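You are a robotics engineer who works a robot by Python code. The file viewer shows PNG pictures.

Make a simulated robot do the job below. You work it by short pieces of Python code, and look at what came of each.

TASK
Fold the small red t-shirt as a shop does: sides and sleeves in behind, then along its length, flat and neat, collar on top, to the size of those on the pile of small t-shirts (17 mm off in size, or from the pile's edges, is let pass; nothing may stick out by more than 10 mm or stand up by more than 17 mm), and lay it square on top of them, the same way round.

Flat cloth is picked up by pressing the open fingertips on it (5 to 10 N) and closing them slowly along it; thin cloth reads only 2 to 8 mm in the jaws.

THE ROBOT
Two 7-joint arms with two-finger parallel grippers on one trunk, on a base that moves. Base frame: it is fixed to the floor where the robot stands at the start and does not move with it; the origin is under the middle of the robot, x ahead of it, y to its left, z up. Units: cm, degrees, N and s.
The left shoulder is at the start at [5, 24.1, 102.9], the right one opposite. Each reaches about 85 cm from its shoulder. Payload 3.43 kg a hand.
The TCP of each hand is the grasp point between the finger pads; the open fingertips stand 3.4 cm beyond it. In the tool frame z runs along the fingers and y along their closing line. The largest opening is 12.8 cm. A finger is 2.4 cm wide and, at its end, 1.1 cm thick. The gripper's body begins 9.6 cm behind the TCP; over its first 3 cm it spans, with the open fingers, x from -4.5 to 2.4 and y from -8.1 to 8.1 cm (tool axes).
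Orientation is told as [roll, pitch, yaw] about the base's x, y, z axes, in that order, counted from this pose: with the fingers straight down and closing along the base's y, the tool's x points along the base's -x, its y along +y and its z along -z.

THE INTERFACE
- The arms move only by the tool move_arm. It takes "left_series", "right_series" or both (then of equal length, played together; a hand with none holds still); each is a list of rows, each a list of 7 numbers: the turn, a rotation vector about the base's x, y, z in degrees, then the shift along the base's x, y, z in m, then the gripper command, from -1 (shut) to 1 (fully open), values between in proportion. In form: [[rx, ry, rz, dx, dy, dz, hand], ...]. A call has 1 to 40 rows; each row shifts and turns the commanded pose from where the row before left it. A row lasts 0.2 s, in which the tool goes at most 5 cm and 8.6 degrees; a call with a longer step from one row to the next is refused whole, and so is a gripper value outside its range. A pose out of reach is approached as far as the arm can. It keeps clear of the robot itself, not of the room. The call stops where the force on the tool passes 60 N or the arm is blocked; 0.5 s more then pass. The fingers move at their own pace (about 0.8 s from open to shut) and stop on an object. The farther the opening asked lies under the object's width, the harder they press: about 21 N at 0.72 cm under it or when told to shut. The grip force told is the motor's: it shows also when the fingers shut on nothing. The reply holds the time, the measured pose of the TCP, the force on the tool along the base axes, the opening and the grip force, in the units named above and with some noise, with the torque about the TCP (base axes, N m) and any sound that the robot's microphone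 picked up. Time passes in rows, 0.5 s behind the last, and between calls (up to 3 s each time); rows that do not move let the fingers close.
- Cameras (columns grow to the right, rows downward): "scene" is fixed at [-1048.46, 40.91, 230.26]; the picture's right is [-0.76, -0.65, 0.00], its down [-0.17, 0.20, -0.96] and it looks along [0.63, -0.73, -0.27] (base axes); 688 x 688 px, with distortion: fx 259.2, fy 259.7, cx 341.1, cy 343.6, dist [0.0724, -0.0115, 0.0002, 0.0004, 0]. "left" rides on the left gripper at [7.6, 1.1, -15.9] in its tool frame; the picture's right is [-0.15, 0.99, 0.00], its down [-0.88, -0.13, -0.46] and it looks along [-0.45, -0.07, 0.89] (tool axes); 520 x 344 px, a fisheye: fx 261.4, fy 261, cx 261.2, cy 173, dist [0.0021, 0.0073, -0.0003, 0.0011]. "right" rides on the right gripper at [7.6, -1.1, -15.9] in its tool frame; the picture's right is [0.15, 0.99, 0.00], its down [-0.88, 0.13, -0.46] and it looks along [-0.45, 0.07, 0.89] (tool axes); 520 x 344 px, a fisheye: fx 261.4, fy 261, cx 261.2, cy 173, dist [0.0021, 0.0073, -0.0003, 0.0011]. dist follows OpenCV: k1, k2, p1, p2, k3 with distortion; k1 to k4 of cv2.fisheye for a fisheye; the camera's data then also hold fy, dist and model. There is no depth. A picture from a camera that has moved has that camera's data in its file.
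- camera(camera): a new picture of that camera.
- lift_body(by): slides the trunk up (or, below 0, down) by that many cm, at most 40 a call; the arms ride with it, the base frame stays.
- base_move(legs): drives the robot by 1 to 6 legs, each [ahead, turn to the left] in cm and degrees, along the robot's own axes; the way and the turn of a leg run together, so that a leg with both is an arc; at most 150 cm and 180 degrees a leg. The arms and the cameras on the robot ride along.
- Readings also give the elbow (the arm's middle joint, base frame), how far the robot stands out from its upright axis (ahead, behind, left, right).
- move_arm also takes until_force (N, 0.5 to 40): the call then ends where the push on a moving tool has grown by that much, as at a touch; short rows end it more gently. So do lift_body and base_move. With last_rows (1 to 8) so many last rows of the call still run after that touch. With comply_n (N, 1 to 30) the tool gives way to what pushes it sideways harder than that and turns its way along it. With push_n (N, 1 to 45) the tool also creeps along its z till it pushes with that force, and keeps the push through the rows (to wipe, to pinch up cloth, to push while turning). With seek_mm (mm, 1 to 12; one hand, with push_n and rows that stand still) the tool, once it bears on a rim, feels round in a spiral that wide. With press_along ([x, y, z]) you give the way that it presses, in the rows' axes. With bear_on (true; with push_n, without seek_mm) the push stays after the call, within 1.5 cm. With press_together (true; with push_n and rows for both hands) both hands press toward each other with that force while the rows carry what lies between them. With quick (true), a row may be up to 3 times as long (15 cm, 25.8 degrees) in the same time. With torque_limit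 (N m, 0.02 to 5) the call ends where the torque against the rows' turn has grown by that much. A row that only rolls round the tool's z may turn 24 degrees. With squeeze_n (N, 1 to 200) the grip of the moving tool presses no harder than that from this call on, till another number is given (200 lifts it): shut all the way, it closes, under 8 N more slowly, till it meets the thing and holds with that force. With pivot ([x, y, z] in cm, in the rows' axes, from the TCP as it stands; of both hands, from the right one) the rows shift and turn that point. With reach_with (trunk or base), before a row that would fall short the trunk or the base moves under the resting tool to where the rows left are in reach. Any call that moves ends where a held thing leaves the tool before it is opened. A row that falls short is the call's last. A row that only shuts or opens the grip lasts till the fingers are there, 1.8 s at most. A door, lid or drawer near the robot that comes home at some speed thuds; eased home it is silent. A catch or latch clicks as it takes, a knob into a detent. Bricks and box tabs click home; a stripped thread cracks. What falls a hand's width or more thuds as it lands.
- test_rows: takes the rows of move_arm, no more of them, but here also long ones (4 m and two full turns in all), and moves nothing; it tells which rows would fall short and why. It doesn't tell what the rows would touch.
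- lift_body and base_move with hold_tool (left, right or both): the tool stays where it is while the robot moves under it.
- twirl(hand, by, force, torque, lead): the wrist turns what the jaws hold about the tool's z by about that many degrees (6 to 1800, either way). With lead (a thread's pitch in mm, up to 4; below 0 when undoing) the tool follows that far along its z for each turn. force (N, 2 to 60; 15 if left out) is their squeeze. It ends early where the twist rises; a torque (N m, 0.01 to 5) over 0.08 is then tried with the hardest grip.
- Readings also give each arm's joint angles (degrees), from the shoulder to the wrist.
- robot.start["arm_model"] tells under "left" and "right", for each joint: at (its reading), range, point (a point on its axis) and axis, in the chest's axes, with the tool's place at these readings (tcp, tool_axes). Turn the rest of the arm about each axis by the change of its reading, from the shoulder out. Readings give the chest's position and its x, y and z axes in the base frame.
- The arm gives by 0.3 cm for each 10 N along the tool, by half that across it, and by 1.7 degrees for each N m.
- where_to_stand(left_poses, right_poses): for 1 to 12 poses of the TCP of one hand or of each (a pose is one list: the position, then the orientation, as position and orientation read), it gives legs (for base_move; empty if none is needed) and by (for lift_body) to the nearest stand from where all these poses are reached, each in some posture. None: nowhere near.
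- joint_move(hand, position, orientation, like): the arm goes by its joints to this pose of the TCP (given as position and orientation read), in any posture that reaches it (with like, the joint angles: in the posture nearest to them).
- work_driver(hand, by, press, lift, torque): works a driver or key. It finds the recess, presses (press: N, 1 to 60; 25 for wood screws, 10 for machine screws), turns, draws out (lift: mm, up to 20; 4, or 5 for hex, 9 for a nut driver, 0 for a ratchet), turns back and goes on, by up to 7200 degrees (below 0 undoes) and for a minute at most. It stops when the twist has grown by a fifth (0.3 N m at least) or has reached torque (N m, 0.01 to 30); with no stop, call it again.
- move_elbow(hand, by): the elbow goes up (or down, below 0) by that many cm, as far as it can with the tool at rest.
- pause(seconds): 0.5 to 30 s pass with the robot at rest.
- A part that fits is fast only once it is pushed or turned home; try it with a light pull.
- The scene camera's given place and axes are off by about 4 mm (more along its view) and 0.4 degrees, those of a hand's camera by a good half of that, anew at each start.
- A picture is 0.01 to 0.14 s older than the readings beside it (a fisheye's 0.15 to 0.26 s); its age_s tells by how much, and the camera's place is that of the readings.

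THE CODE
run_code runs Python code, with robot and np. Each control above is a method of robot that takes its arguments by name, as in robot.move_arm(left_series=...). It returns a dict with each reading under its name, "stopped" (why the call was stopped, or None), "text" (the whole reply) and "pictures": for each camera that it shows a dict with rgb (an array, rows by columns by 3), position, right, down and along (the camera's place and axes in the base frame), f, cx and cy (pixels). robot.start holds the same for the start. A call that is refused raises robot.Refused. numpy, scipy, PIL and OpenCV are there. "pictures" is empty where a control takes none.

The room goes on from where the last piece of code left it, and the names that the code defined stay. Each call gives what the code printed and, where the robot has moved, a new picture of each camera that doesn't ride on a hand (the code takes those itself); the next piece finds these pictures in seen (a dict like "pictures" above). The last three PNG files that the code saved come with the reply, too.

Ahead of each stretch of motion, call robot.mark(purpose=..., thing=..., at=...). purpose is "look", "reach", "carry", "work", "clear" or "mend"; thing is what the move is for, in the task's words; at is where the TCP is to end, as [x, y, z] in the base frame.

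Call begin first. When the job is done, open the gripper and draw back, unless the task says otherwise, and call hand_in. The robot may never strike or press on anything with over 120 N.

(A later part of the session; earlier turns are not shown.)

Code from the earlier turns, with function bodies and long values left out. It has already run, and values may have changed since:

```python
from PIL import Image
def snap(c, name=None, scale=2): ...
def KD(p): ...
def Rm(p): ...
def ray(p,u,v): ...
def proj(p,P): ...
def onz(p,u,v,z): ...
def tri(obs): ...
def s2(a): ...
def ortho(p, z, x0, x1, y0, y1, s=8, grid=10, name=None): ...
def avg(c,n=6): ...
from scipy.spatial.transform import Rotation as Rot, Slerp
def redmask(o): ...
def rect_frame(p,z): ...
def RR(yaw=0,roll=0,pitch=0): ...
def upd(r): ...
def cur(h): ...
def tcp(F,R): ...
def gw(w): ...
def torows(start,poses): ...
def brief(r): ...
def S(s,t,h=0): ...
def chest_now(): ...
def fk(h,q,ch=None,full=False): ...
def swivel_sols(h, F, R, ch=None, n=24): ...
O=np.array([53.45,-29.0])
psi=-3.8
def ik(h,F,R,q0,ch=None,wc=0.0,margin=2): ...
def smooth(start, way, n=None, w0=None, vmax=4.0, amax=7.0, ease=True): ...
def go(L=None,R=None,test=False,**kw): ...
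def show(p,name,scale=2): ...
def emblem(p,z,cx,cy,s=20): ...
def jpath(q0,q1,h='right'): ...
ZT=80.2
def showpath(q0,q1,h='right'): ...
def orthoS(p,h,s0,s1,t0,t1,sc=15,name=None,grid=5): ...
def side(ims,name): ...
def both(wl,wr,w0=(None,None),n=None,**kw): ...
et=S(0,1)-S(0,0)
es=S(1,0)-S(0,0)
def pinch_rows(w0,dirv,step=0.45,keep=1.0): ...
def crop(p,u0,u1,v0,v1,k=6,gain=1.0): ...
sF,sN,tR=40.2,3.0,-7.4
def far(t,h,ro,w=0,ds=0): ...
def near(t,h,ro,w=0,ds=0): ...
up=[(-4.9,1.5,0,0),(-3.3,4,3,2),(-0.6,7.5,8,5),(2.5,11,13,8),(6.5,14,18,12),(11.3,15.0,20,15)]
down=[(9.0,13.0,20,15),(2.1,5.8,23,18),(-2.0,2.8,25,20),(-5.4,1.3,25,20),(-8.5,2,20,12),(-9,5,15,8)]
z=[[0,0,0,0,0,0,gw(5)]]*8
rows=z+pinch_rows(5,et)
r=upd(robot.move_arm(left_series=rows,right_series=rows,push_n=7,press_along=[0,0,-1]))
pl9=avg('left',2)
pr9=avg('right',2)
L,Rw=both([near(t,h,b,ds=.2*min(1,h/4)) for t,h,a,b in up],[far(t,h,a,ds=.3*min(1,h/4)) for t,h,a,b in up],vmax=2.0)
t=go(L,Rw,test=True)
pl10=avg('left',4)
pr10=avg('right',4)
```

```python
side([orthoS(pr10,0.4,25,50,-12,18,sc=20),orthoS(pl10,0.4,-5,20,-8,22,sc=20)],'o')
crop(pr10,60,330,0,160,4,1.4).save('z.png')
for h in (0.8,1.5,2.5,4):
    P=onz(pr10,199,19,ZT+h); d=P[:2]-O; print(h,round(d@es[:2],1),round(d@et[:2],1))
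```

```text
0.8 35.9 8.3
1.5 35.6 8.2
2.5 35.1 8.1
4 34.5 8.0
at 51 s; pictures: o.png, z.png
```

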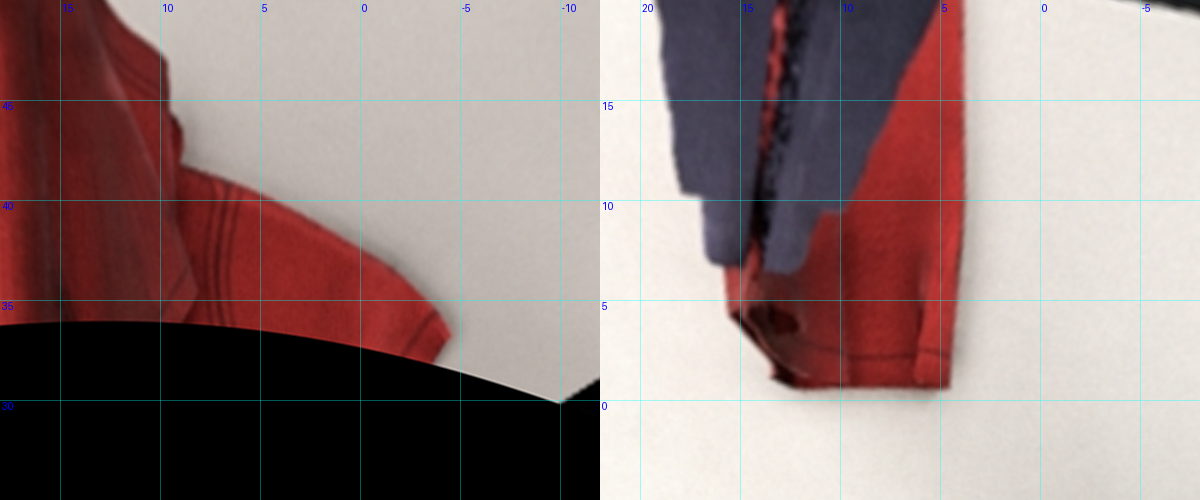

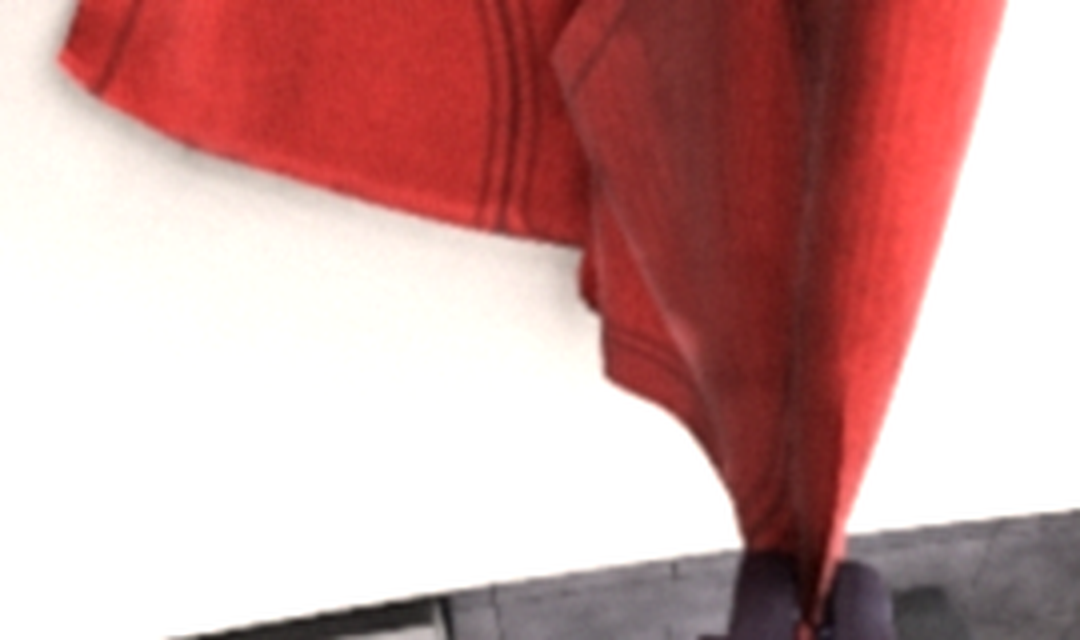

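```python
down=[(10.9,13.3,25,18),(8.2,12.0,28,20),(2.0,5.8,32,22),(-2.1,2.8,32,22),(-5.5,1.4,32,22)]
robot.mark(purpose="work", thing="small red t-shirt", at=list(map(float,tcp(*near(-5.5,1.4,22)[:2]))))
L,Rw=both([near(t,h,b,ds=.2) for t,h,a,b in down],[far(t,h,a,ds=.3) for t,h,a,b in down],vmax=1.5)
t=go(L,Rw,test=True)
if 'every row' in t: go(L,Rw)
pl11=avg('left',3); pr11=avg('right',3); show(pl11,'l'); show(pr11,'r')
side([orthoS(pr11,0.8,22,50,-14,18,sc=18),orthoS(pl11,0.6,-5,23,-14,18,sc=18)],'o')
```

```text
every row is in reach
stopped None t 56.0
left tip [ 55.87 -34.82  81.63] ori [21.9, 0.1, -3.9] F [1.1, 1.1, -0.4] w 0.38 grip 21.2 j [109.1, -16.2, -114.0, 100.6, -68.7, 79.9, -76.1] el [62.3, -19.8, 121.8]
right tip [ 93.54 -37.11  82.06] ori [36.0, -25.0, -21.0] F [-1.5, 0.6, 1.6] w 0.51 grip 3.2 j [74.4, 30.0, -87.2, 84.6, -117.8, 42.9, -106.5] el [60.0, -71.4, 105.6]
at 56 s; pictures: scene, l.png, r.png, o.png
```

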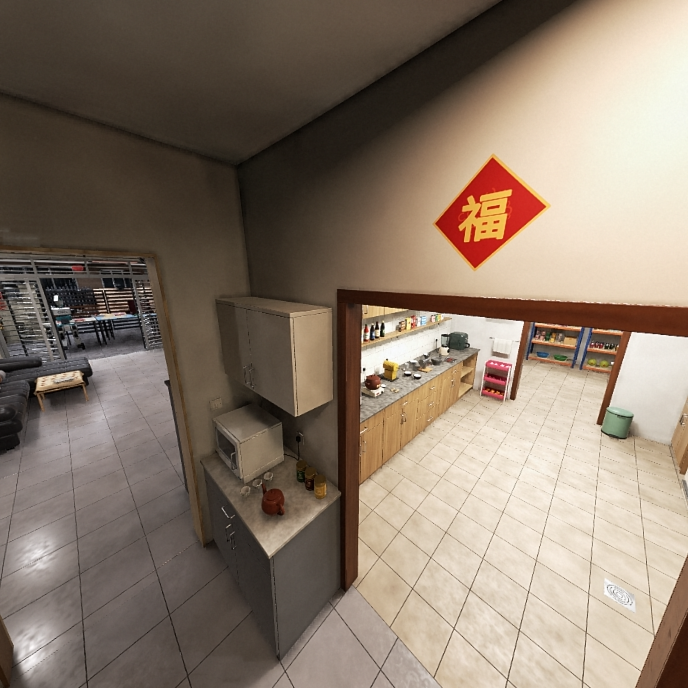

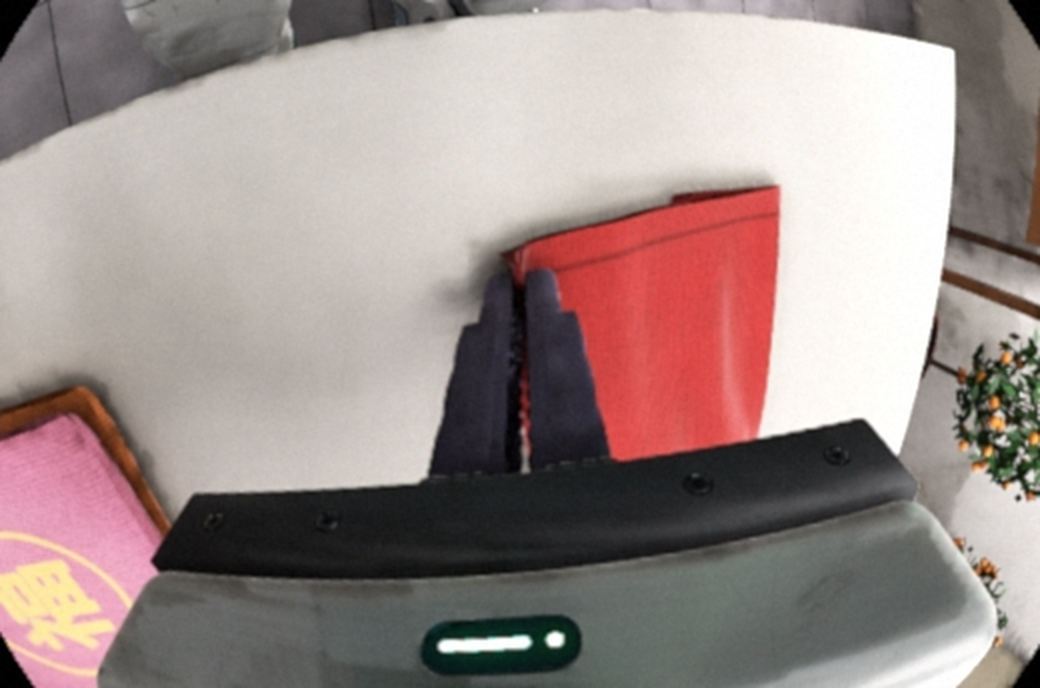

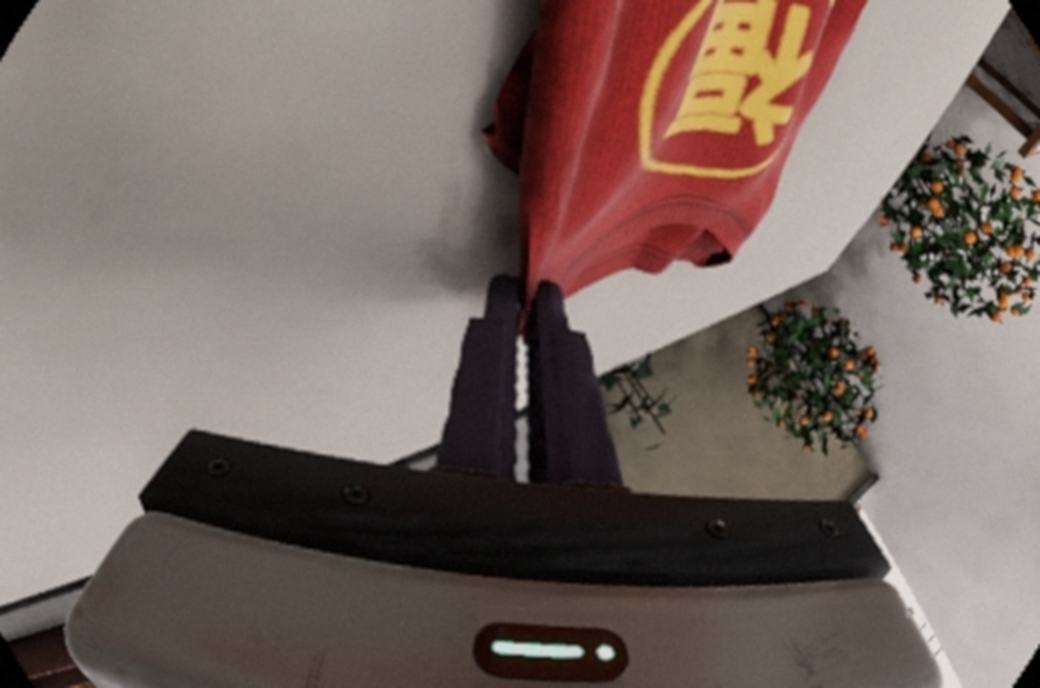

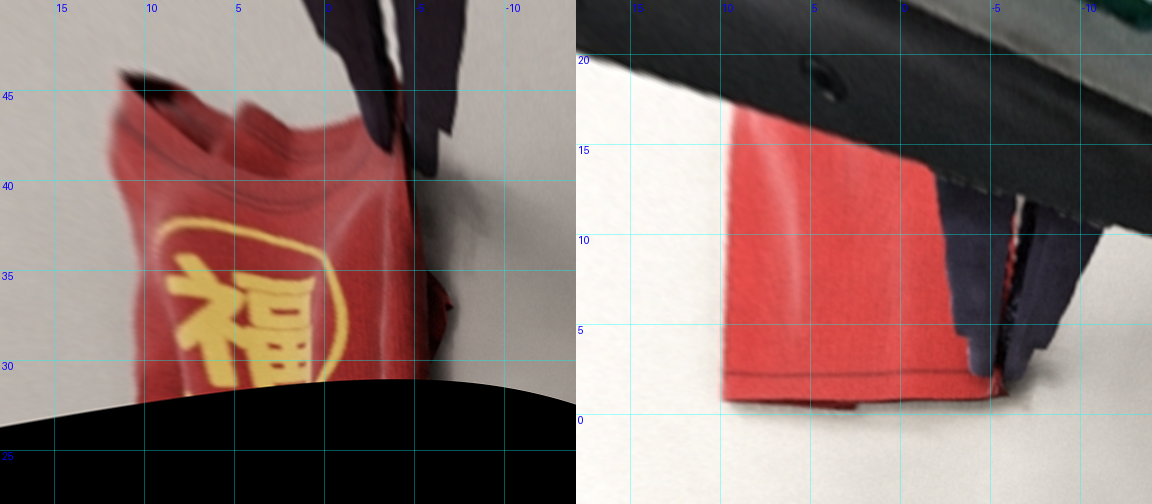

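```python
robot.mark(purpose="clear", thing="small red t-shirt", at=[72,-20,103])
rel=[(-5.5,1.45,0,1.6),(-5.7,1.5,0,1.6),(-6.2,1.55,1,2.4),(-6.9,1.6,3,2.8),(-7.7,1.7,5,2.8),(-8.5,2.1,8,2.8),(-9.0,3.3,11,2.8),(-9.2,5.3,15,2.8)]
L=[near(t,h,22-d,w,.2) for t,h,d,w in rel]; Rw=[far(t,h,32-d,w,.3) for t,h,d,w in rel]
n=13
L+=smooth(L[-1][:2],[(S(5,-2,13),RR(psi+5,2,0),4),(S(13,12,18),RR(psi+15,-8,-3),7)],n=n,w0=2.8)
Rw+=smooth(Rw[-1][:2],[(S(36,-11,13),RR(psi-5,14,-20),4),(S(27,-10,18),RR(psi-15,10,-8),7)],n=n,w0=2.8)
t=go(L,Rw,test=True)
if 'every row' in t: go(L,Rw)
pl12=avg('left',5); pr12=avg('right',5); show(pl12,'l'); show(pr12,'r')
side([orthoS(pl12,1,-3,48,-14,16,sc=18),orthoS(pr12,1,-3,48,-14,16,sc=18)],'o')
```

```text
every row is in reach
stopped None t 61.2
left tip [ 67.19 -17.85  98.19] ori [-7.8, -3.0, 11.6] F [1.1, -1.2, -1.9] w 7.1 grip 0.0 j [121.7, 50.0, -101.8, 121.8, -68.3, 82.3, -97.3] el [53.7, 13.3, 123.8]
right tip [ 79.73 -40.79  98.28] ori [9.7, -7.9, -20.1] F [0.8, -1.5, 0.1] w 7.05 grip 0.0 j [99.4, 26.7, -81.3, 93.1, -87.9, 92.1, -95.0] el [61.3, -69.8, 117.9]
at 61 s; pictures: scene, l.png, r.png, o.png
```

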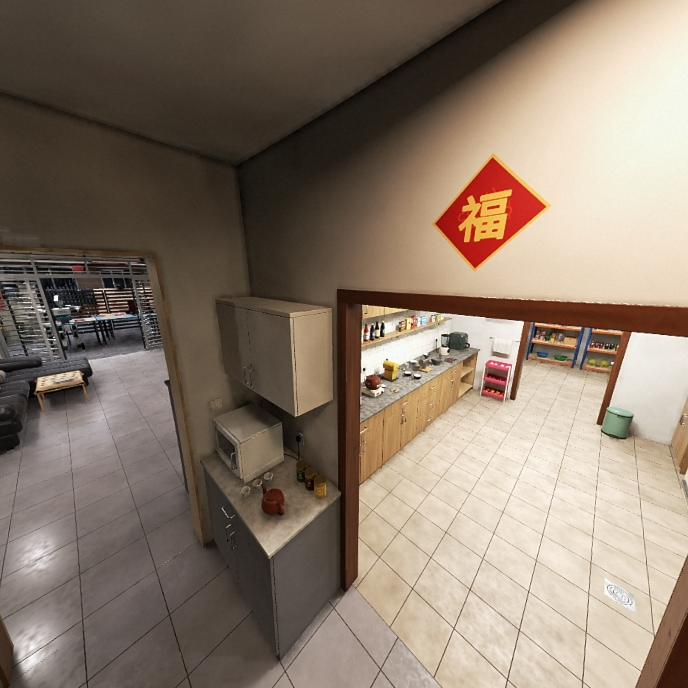

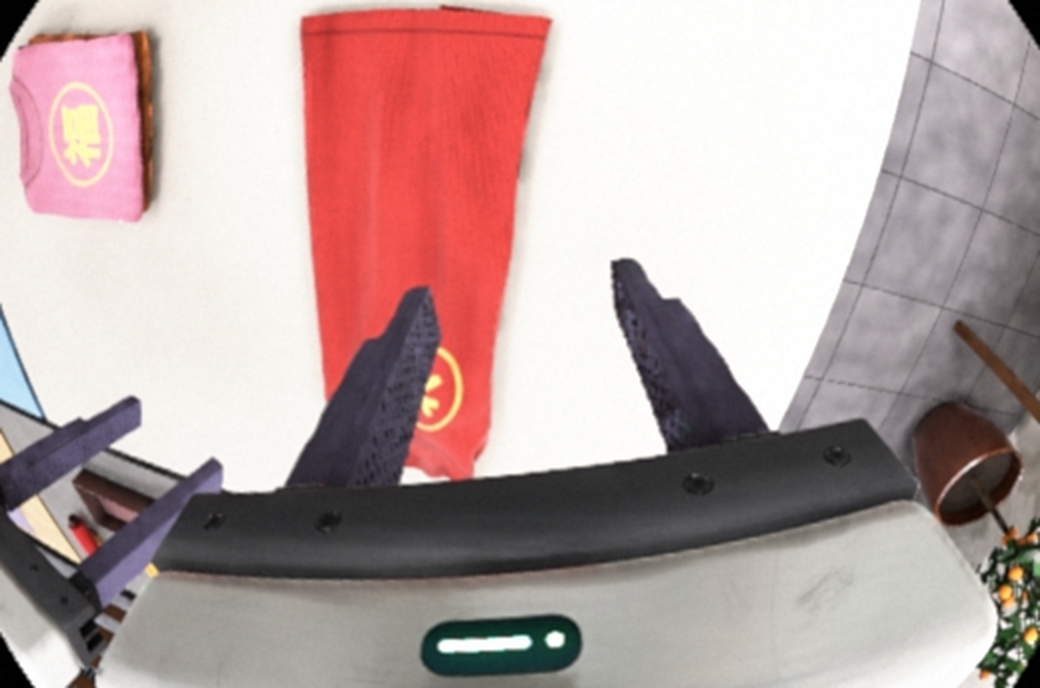

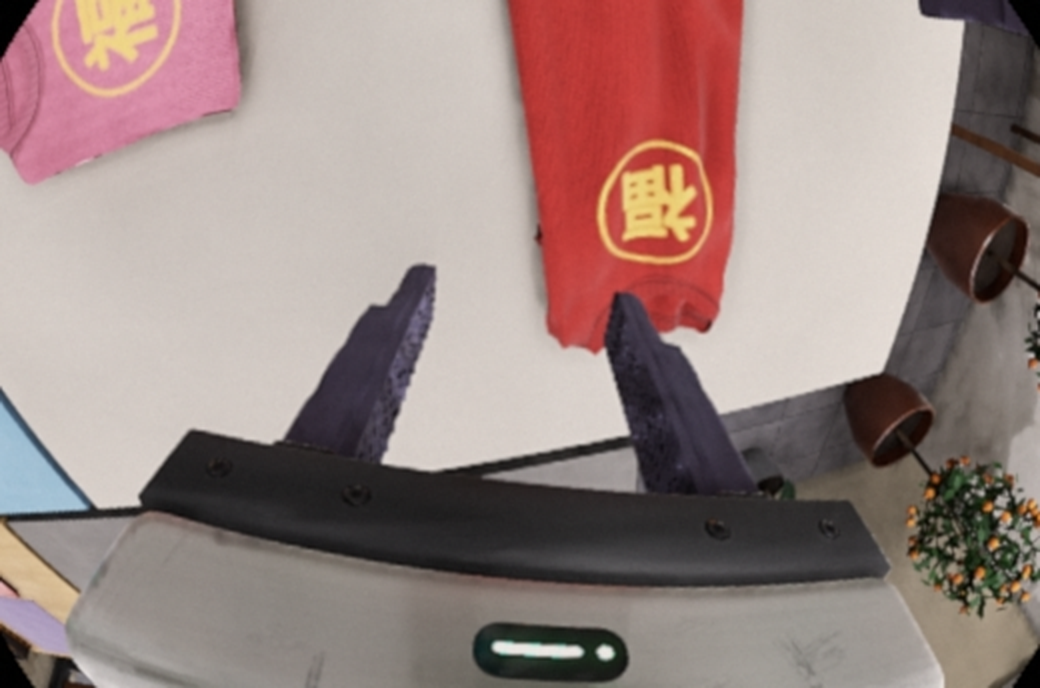

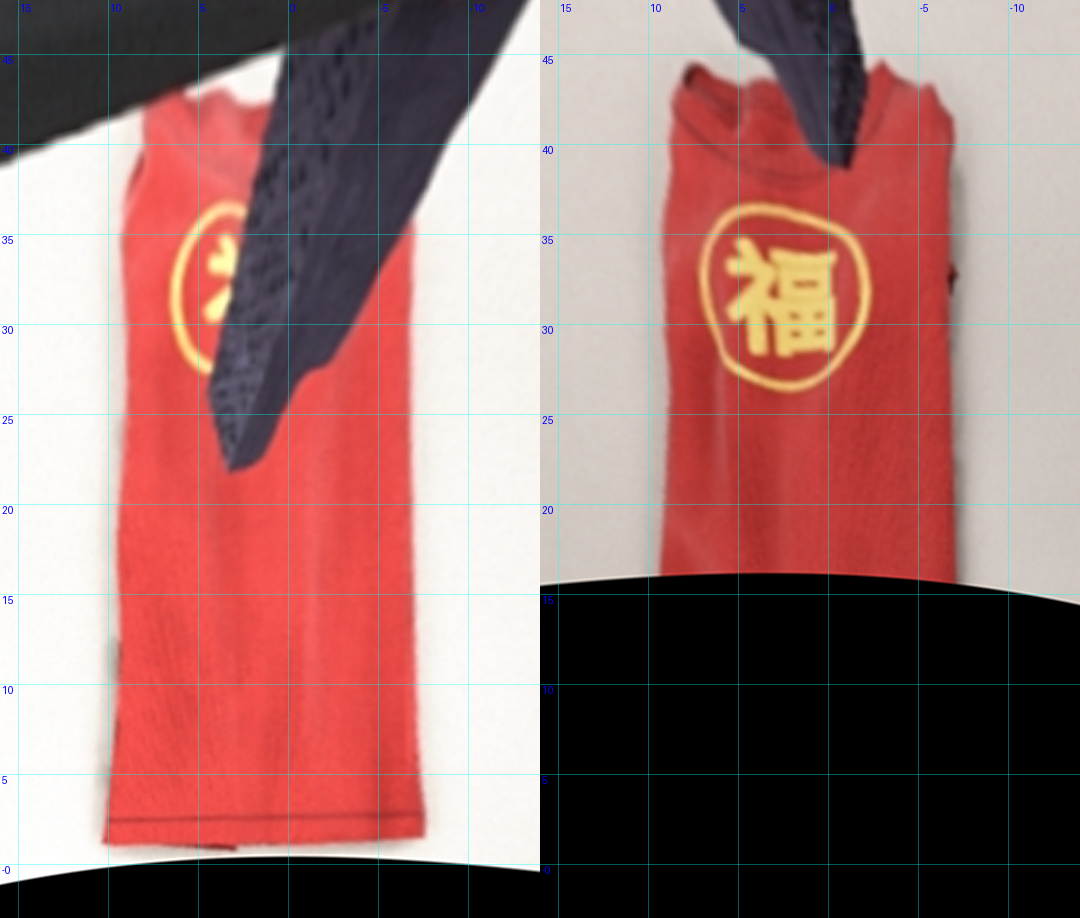

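```python
pl12=avg('left',10); pr12=avg('right',10)
side([crop(pr12,255,385,50,190,6,1.3),crop(pl12,150,270,130,250,6,1.0)],'z')
def toS(P):
    d=np.asarray(P)[...,:2]-O; return np.stack([d@es[:2],d@et[:2],np.asarray(P)[...,2]-ZT],-1)
print(toS(pl12['position']),toS(pr12['position']))
ims=[]
for h in (1,2,3):
    a=np.array(orthoS(pl12,h,24,46,-9,12,sc=18,grid=0))[...,1].astype(float); b=np.array(orthoS(pr12,h,24,46,-9,12,sc=18,grid=0))[...,1].astype(float)
    a=np.clip((a-70)/180,0,1); b=np.clip((b-45)/150,0,1)
    ims.append(Image.fromarray((np.stack([a,b,b],-1)*255).astype(np.uint8)))
side(ims,'st')
```

```text
[ 3.64386276 13.34082322 36.58      ] [ 16.01499903 -11.31349663  35.78      ]
at 61 s; pictures: z.png, st.png
```

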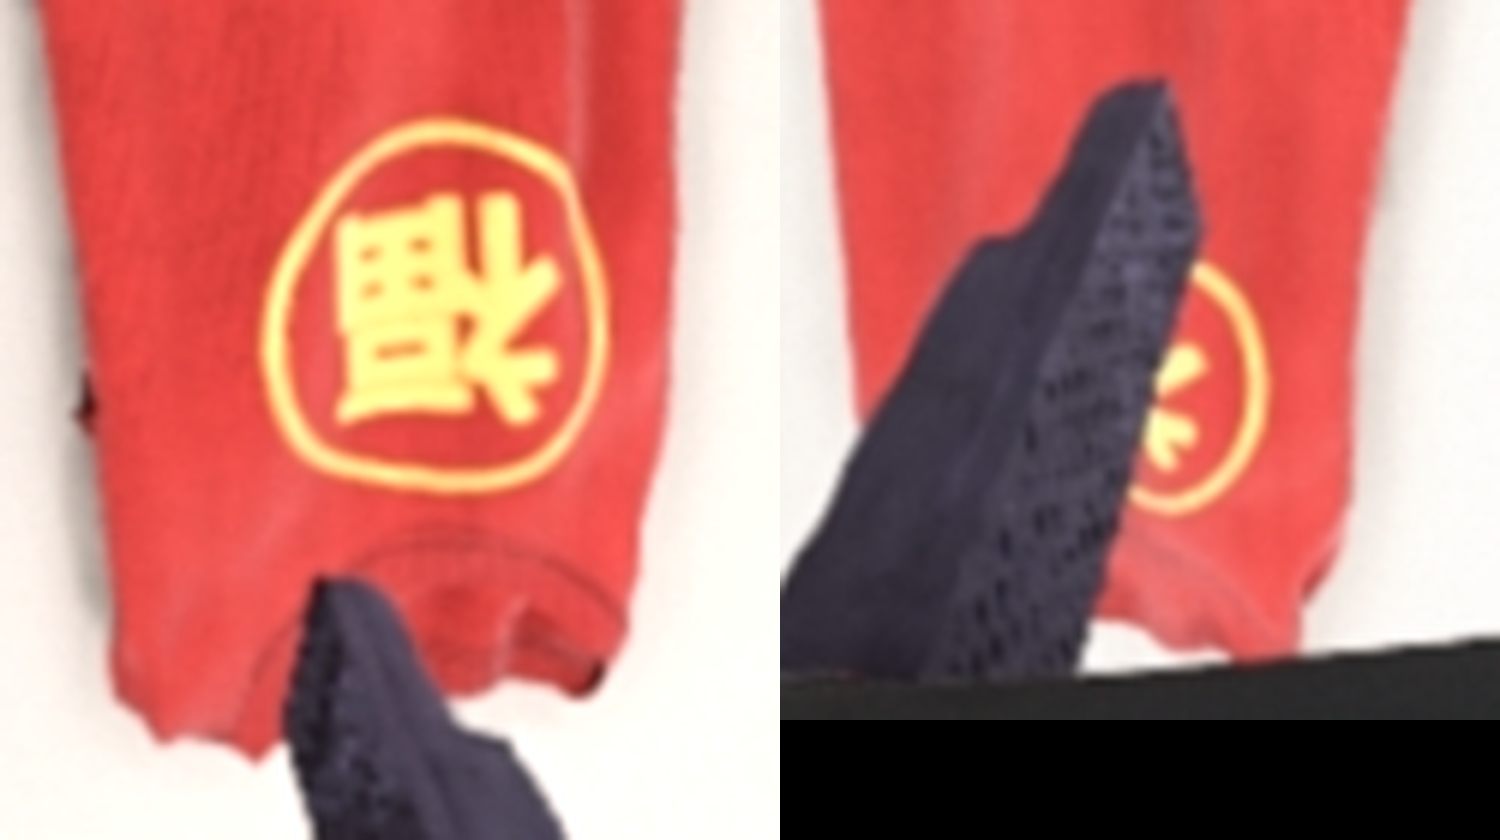

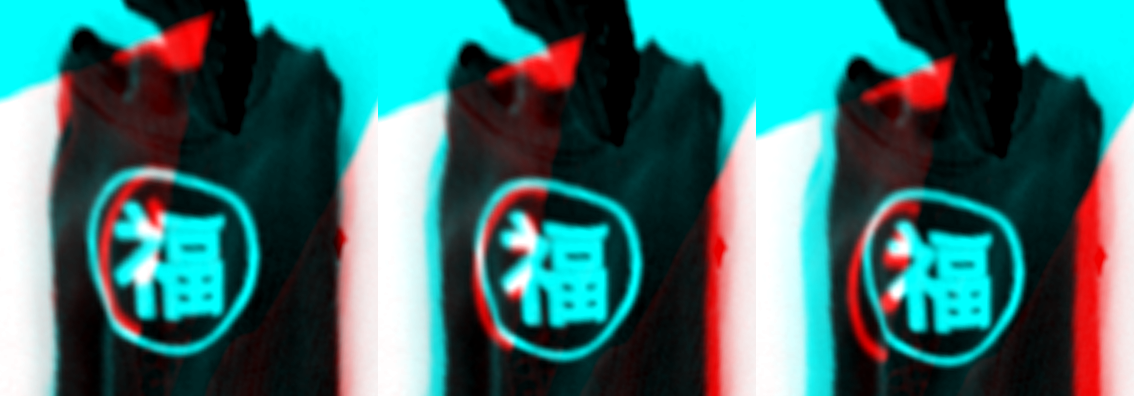

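```python
yawP=-96.5; PF=np.array([61.7,-53.4]); ZP=83.3
dP=np.array([np.cos(np.radians(yawP)),np.sin(np.radians(yawP)),0]); nP=np.array([-dP[1],dP[0],0])
def Pp(a,b,h=0): return np.array([PF[0],PF[1],ZP+h])+a*dP+b*nP
def RH(yaw,pitch,h,al):
    # hand for the cross pinch: closes along the shirt, camera inward, leaning outward by al, then turned about the ridge by pitch
    sg=1 if h=='left' else -1
    return Rot.from_euler('z',yaw,degrees=True)*Rot.from_euler('y',pitch,degrees=True)*Rot.from_euler('x',-sg*al,degrees=True)*Rot.from_euler('z',sg*90,degrees=True)
def margin(h,F,R,bx,by,hd,cz):
    sg=1 if h=='left' else -1
    C=Rot.from_euler('z',-hd,degrees=True); z=C.apply(R.apply([0,0,-1])); Fr=C.apply(F-[bx,by,cz]); W=Fr-27*z
    Sh=np.array([5,24.12*sg,0]); v=W-Sh; D=np.linalg.norm(v)
    m1=60.5-D
    if D>60.9: return m1,'far'
    u=v/D; a=(31.06**2-30.07**2+D*D)/(2*D); rr=np.sqrt(max(31.06**2-a*a,0))
    e1=np.cross(u,[0,0,1]); e1/=np.linalg.norm(e1); e2=np.cross(e1,u); ph=np.linspace(0,2*np.pi,48)
    E=Sh+a*u+rr*(np.outer(np.cos(ph),e1)+np.outer(np.sin(ph),e2))
    j2=np.degrees(np.arcsin(sg*(E[:,1]-Sh[1])/31.06)); f=(W-E)/30.07; j6=np.degrees(np.arccos(np.clip(f@z,-1,1)))
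    m2=np.max(np.minimum((j2+19)/2,(113-j6)/3))
    m3=min(W[0]-20,Fr[0]-15*z[0]-21)
    return min((m1,'far'),(m2,'cross'),(m3,'chest'))
res=[]
for alL,alR in ((17,17),(10,24)):
  for hd in range(0,-75,-10):
    for bx in range(12,30,2):
      if bx>29-abs(hd)*0.2: continue
      for by in range(-62,-24,3):
        for cz in (113,120):
          m=min(margin(h,Pp(a,b,hh),RH(yawP,pi,h,al),bx,by,hd,cz) for h,b,al in (('left',6.9,alL),('right',-6.9,alR)) for a,hh,pi in ((23,21,-40),(12,9,-35),(2.3,2.5,-28),(-1,3,-20)))
          res.append((round(m[0],1),m[1],alL,hd,bx,by,cz))
res.sort(reverse=True)
for x in res[:12]: print(x)
print([x for x in res if x[2]==17][:6])
print([x for x in res if x[5]>=-35][:6])
```

```text
(np.float64(4.9), 'cross', 10, -40, 20, -32, 120)
(np.float64(4.3), 'far', 10, -40, 20, -32, 113)
(np.float64(4.1), 'far', 10, -40, 18, -32, 120)
(np.float64(3.6), 'far', 10, -50, 18, -26, 120)
(np.float64(3.5), 'cross', 10, -20, 20, -41, 120)
(np.float64(3.4), 'far', 10, -30, 20, -35, 120)
(np.float64(3.4), 'cross', 10, -30, 18, -38, 120)
(np.float64(3.4), 'chest', 10, -30, 22, -35, 120)
(np.float64(3.4), 'chest', 10, -30, 22, -35, 113)
(np.float64(3.3), 'cross', 10, -30, 20, -38, 120)
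(np.float64(3.3), 'cross', 10, -30, 20, -38, 113)
(np.float64(3.2), 'cross', 17, -30, 22, -38, 113)
[(np.float64(3.2), 'cross', 17, -30, 22, -38, 113), (np.float64(3.1), 'cross', 17, -30, 22, -38, 120), (np.float64(3.0), 'chest', 17, -20, 24, -41, 120), (np.float64(2.9), 'cross', 17, -30, 20, -38, 120), (np.float64(2.7), 'far', 17, -20, 24, -41, 113), (np.float64(2.7), 'far', 17, -40, 20, -32, 120)]
[(np.float64(4.9), 'cross', 10, -40, 20, -32, 120), (np.float64(4.3), 'far', 10, -40, 20, -32, 113), (np.float64(4.1), 'far', 10, -40, 18, -32, 120), (np.float64(3.6), 'far', 10, -50, 18, -26, 120), (np.float64(3.4), 'far', 10, -30, 20, -35, 120), (np.float64(3.4), 'chest', 10, -30, 22, -35, 120)]
at 61 s; pictures: none, as the robot has not moved
```

```python
Rs=RR(psi,0,-25)
robot.mark(purpose="work", thing="small red t-shirt", at=list(map(float,tcp(S(38.9,2.0,1),Rs))))
Rw=smooth(cur('right'),[(S(36.5,0,9),RR(psi-3,2,-21),10.3),(S(38.9,2.0,3.0),Rs,10.3)],w0=7)
t=go(R=Rw,test=True)
if 'every row' in t:
    go(R=Rw)
    pr13=avg('right',3); show(pr13,'r0')
    rows=[[0,0,0,0,0,0,gw(10.3)]]*10+[[0,0,0,*map(float,et*0.06/100),gw(w)] for w in np.linspace(10.72,12.8,6)]+[[0,0,0,0,0,0,1]]*2
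    r=upd(robot.move_arm(right_series=rows,push_n=5,press_along=[0,0,-1])); brief(r)
    pr14=avg('right',3); pl14=avg('left',3); show(pr14,'r'); show(pl14,'l')
```

```text
every row is in reach
stopped None t 63.5
left tip [ 67.18 -17.86  98.2 ] ori [-7.8, -3.0, 11.6] F [1.0, -0.4, -2.1] w 7.1 grip 0.0 j [121.7, 50.0, -101.8, 121.8, -68.3, 82.3, -97.3] el [53.7, 13.3, 123.8]
right tip [ 92.37 -29.54  83.15] ori [0.1, -25.1, -3.7] F [-1.0, -1.9, 1.7] w 10.34 grip 0.0 j [87.8, -4.0, -97.8, 57.5, -111.3, 72.0, -111.0] el [64.3, -53.6, 111.5]
stopped None t 67.3
left tip [ 67.18 -17.85  98.2 ] ori [-7.8, -3.0, 11.6] F [1.0, -0.4, -2.1] w 7.1 grip 0.1 j [121.7, 50.0, -101.8, 121.8, -68.2, 82.3, -97.3] el [53.7, 13.3, 123.8]
right tip [ 92.32 -29.19  81.92] ori [0.2, -25.1, -3.8] F [-0.5, -1.4, 1.7] w 12.8 grip 0.1 j [86.6, -4.8, -98.5, 56.4, -111.9, 71.0, -110.7] el [64.2, -53.2, 110.8]
at 67 s; pictures: scene, r0.png, r.png, l.png
```

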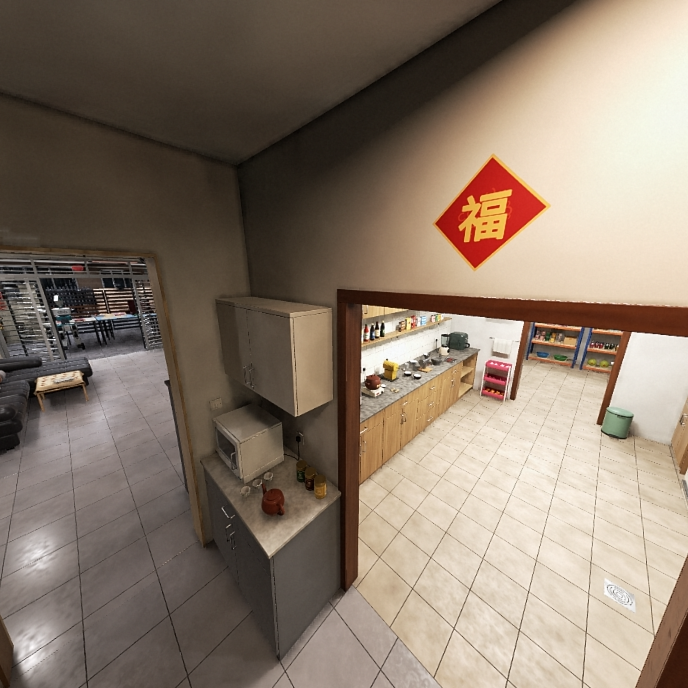

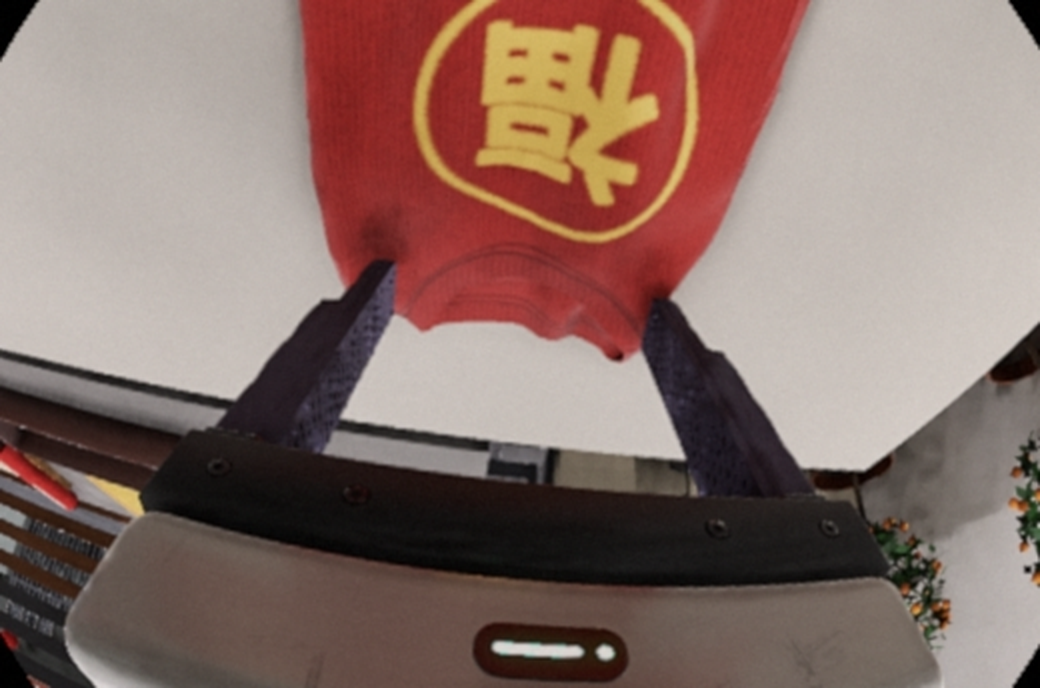

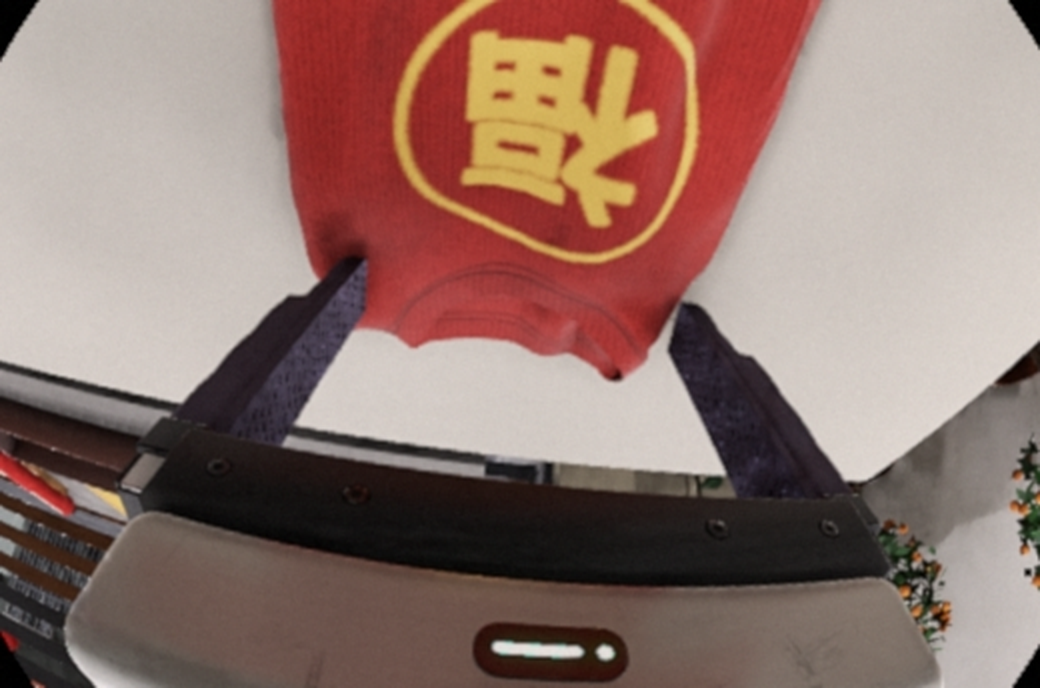

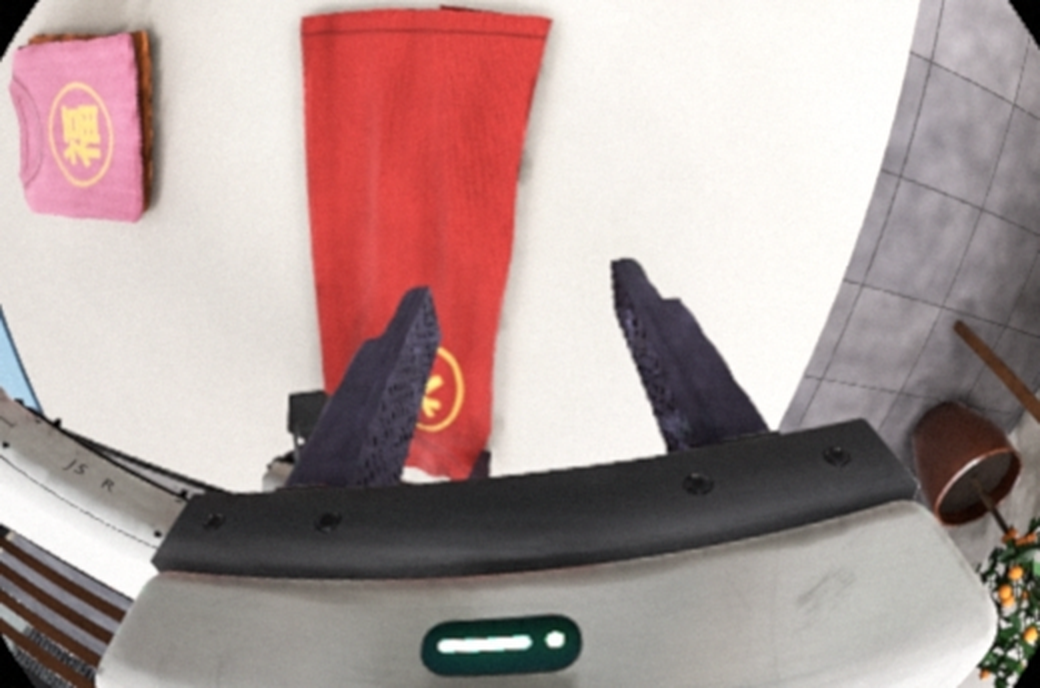

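```python
def feat(p,u,v): return (p,s2(u),s2(v))
# points seen in pr12 and pr13 (2x pixels)
for k,(a,b) in {'dian':((690,233),(606,203)),'yi R':((625,241),(479,164)),'tian R':((624,171),(487,23)),'stem':((682,166),(630,37)),'neckL':((707,332),(620,358)),'neckR':((596,353),(422,330))}.items():
    X,e=tri([feat(pr12,*a),feat(pr13,*b)]); print(k,toS(X).round(1),e)
side([orthoS(pr13,1.5,26,48,-11,14,sc=24),orthoS(pr14,1.5,26,48,-11,14,sc=24)],'o')
print(toS(pr14['position']))
```

```text
dian [32.6  3.8  4.3] [array([0.7, 0.8]), array([-0.9, -2.3])]
yi R [34.1 -0.3  1.1] [array([0.1, 0.2]), array([-0.1, -0.5])]
tian R [28.4 -0.4  1.7] [array([0.1, 1.5]), array([ 0.8, -3.4])]
stem [27.9  3.6  2.8] [array([-0. ,  0.5]), array([ 0.4, -1. ])]
neckL [44.7  7.9  0.7] [array([0.2, 0.1]), array([-0.3, -0.3])]
neckR [45.4 -2.6  0.1] [array([0.4, 0.3]), array([-0.4, -0.7])]
[23.6504719   1.23011346 16.03      ]
at 67 s; pictures: o.png
```

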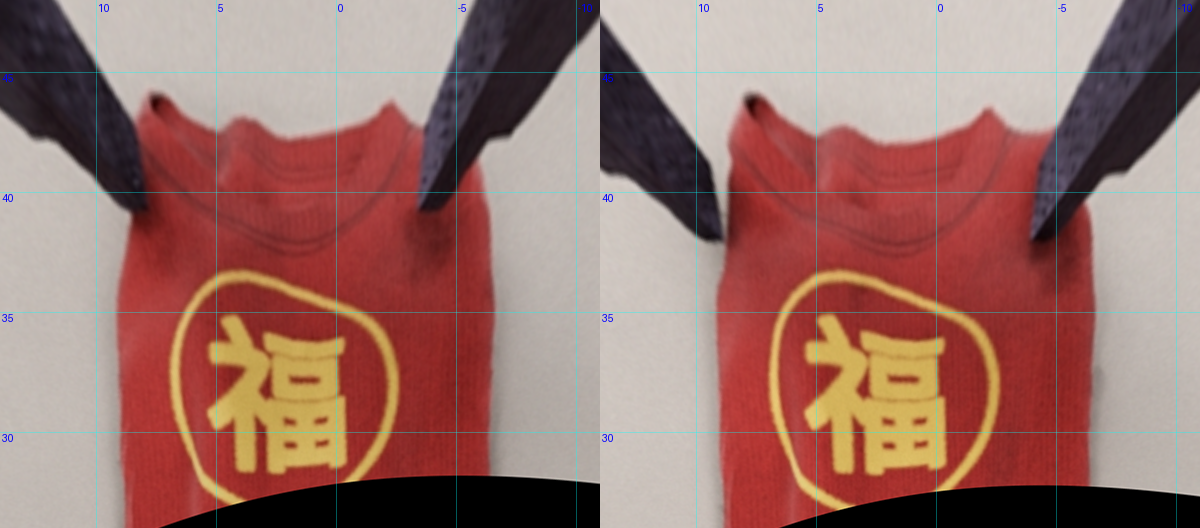

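```python
robot.mark(purpose="mend", thing="small red t-shirt", at=list(map(float,tcp(S(36.4,1.9,1),Rs))))
Rw=[(S(38.8,2.3,2.6),Rs,12.8),(S(38.2,2.15,3.5),Rs,11.5),(S(37.3,2.0,3.8),Rs,10.2),(S(36.6,1.9,3.6),Rs,10.2),(S(36.4,1.9,3.0),Rs,10.2),(S(36.4,1.9,2.3),Rs,10.2),(S(36.4,1.9,1.7),Rs,10.2)]
go(R=Rw)
r=upd(robot.move_arm(right_series=[[0,0,0,0,0,0,gw(10.2)]]*7,push_n=8,press_along=[0,0,-1])); brief(r)
pr15=avg('right',3); show(pr15,'r')
```

```text
stopped None t 69.1
left tip [ 67.19 -17.85  98.2 ] ori [-7.8, -3.0, 11.6] F [1.0, -0.4, -2.1] w 7.1 grip 0.1 j [121.7, 50.0, -101.8, 121.8, -68.3, 82.3, -97.3] el [53.7, 13.3, 123.8]
right tip [ 89.92 -29.49  81.87] ori [0.2, -25.2, -3.7] F [-0.2, -1.3, 2.1] w 10.21 grip 0.0 j [87.4, -1.4, -99.3, 65.6, -113.2, 72.6, -104.9] el [64.4, -55.0, 111.2]
stopped None t 70.8
left tip [ 67.15 -17.85  98.21] ori [-7.8, -3.0, 11.6] F [1.0, -0.4, -2.1] w 7.1 grip 0.0 j [121.7, 50.0, -101.8, 121.8, -68.3, 82.3, -97.3] el [53.7, 13.3, 123.8]
right tip [ 89.9  -29.49  81.09] ori [0.0, -25.3, -3.7] F [-0.2, -1.1, 5.4] w 10.18 grip 0.1 j [86.7, -1.7, -99.9, 65.1, -113.7, 71.9, -104.6] el [64.4, -54.8, 110.8]
at 71 s; pictures: scene, r.png
```

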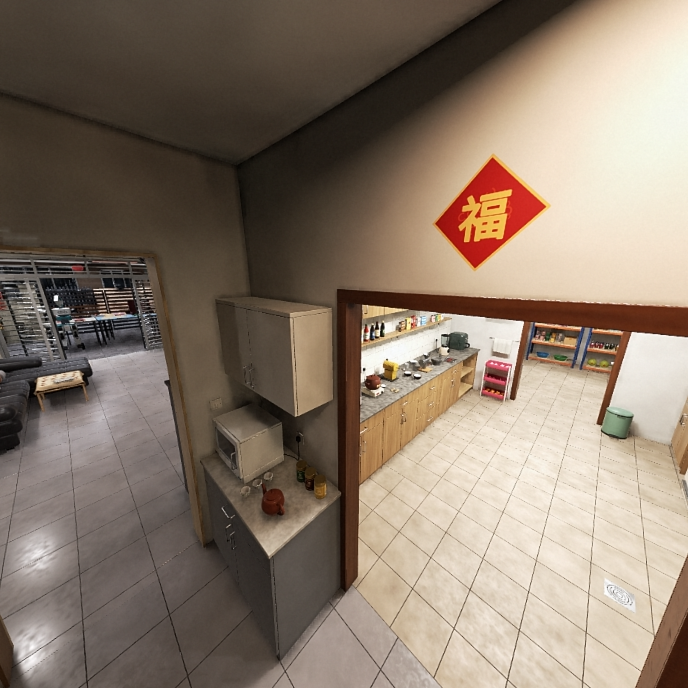

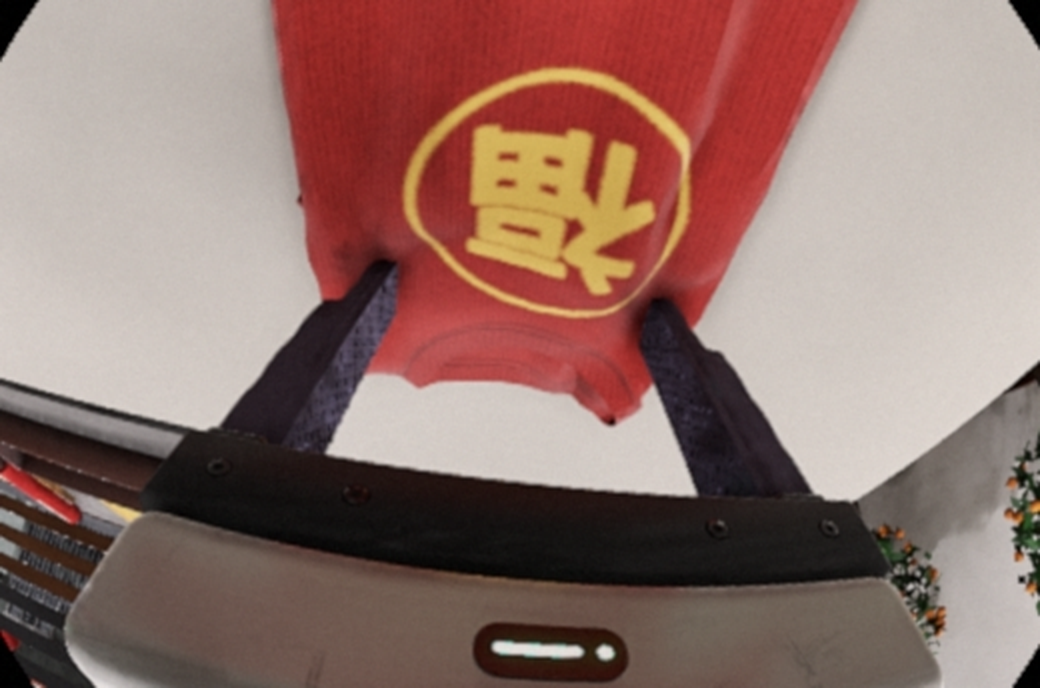

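```python
rows=[[0,0,0,0,0,0,gw(10.2)]]*2+[[0,0,0,*map(float,et*0.05/100),gw(w)] for w in np.linspace(10.63,12.8,6)]+[[0,0,0,0,0,0,1]]*1
r=upd(robot.move_arm(right_series=rows,push_n=8,press_along=[0,0,-1])); brief(r)
pr16=avg('right',3); pl16=avg('left',3); show(pr16,'r'); show(pl16,'l')
side([orthoS(pr15,1.2,22,48,-11,14,sc=24),orthoS(pr16,1.2,22,48,-11,14,sc=24)],'o')
```

```text
stopped None t 73.6
left tip [ 67.14 -17.84  98.22] ori [-7.8, -3.1, 11.6] F [1.0, -0.4, -2.0] w 7.1 grip 0.0 j [121.7, 50.0, -101.8, 121.8, -68.3, 82.3, -97.3] el [53.7, 13.3, 123.8]
right tip [ 89.89 -29.14  80.96] ori [-0.4, -25.0, -3.5] F [-0.4, -0.4, 8.2] w 12.77 grip 0.1 j [86.5, -2.9, -99.9, 63.5, -113.4, 72.1, -105.2] el [64.3, -54.2, 110.7]
at 74 s; pictures: scene, r.png, l.png, o.png
```

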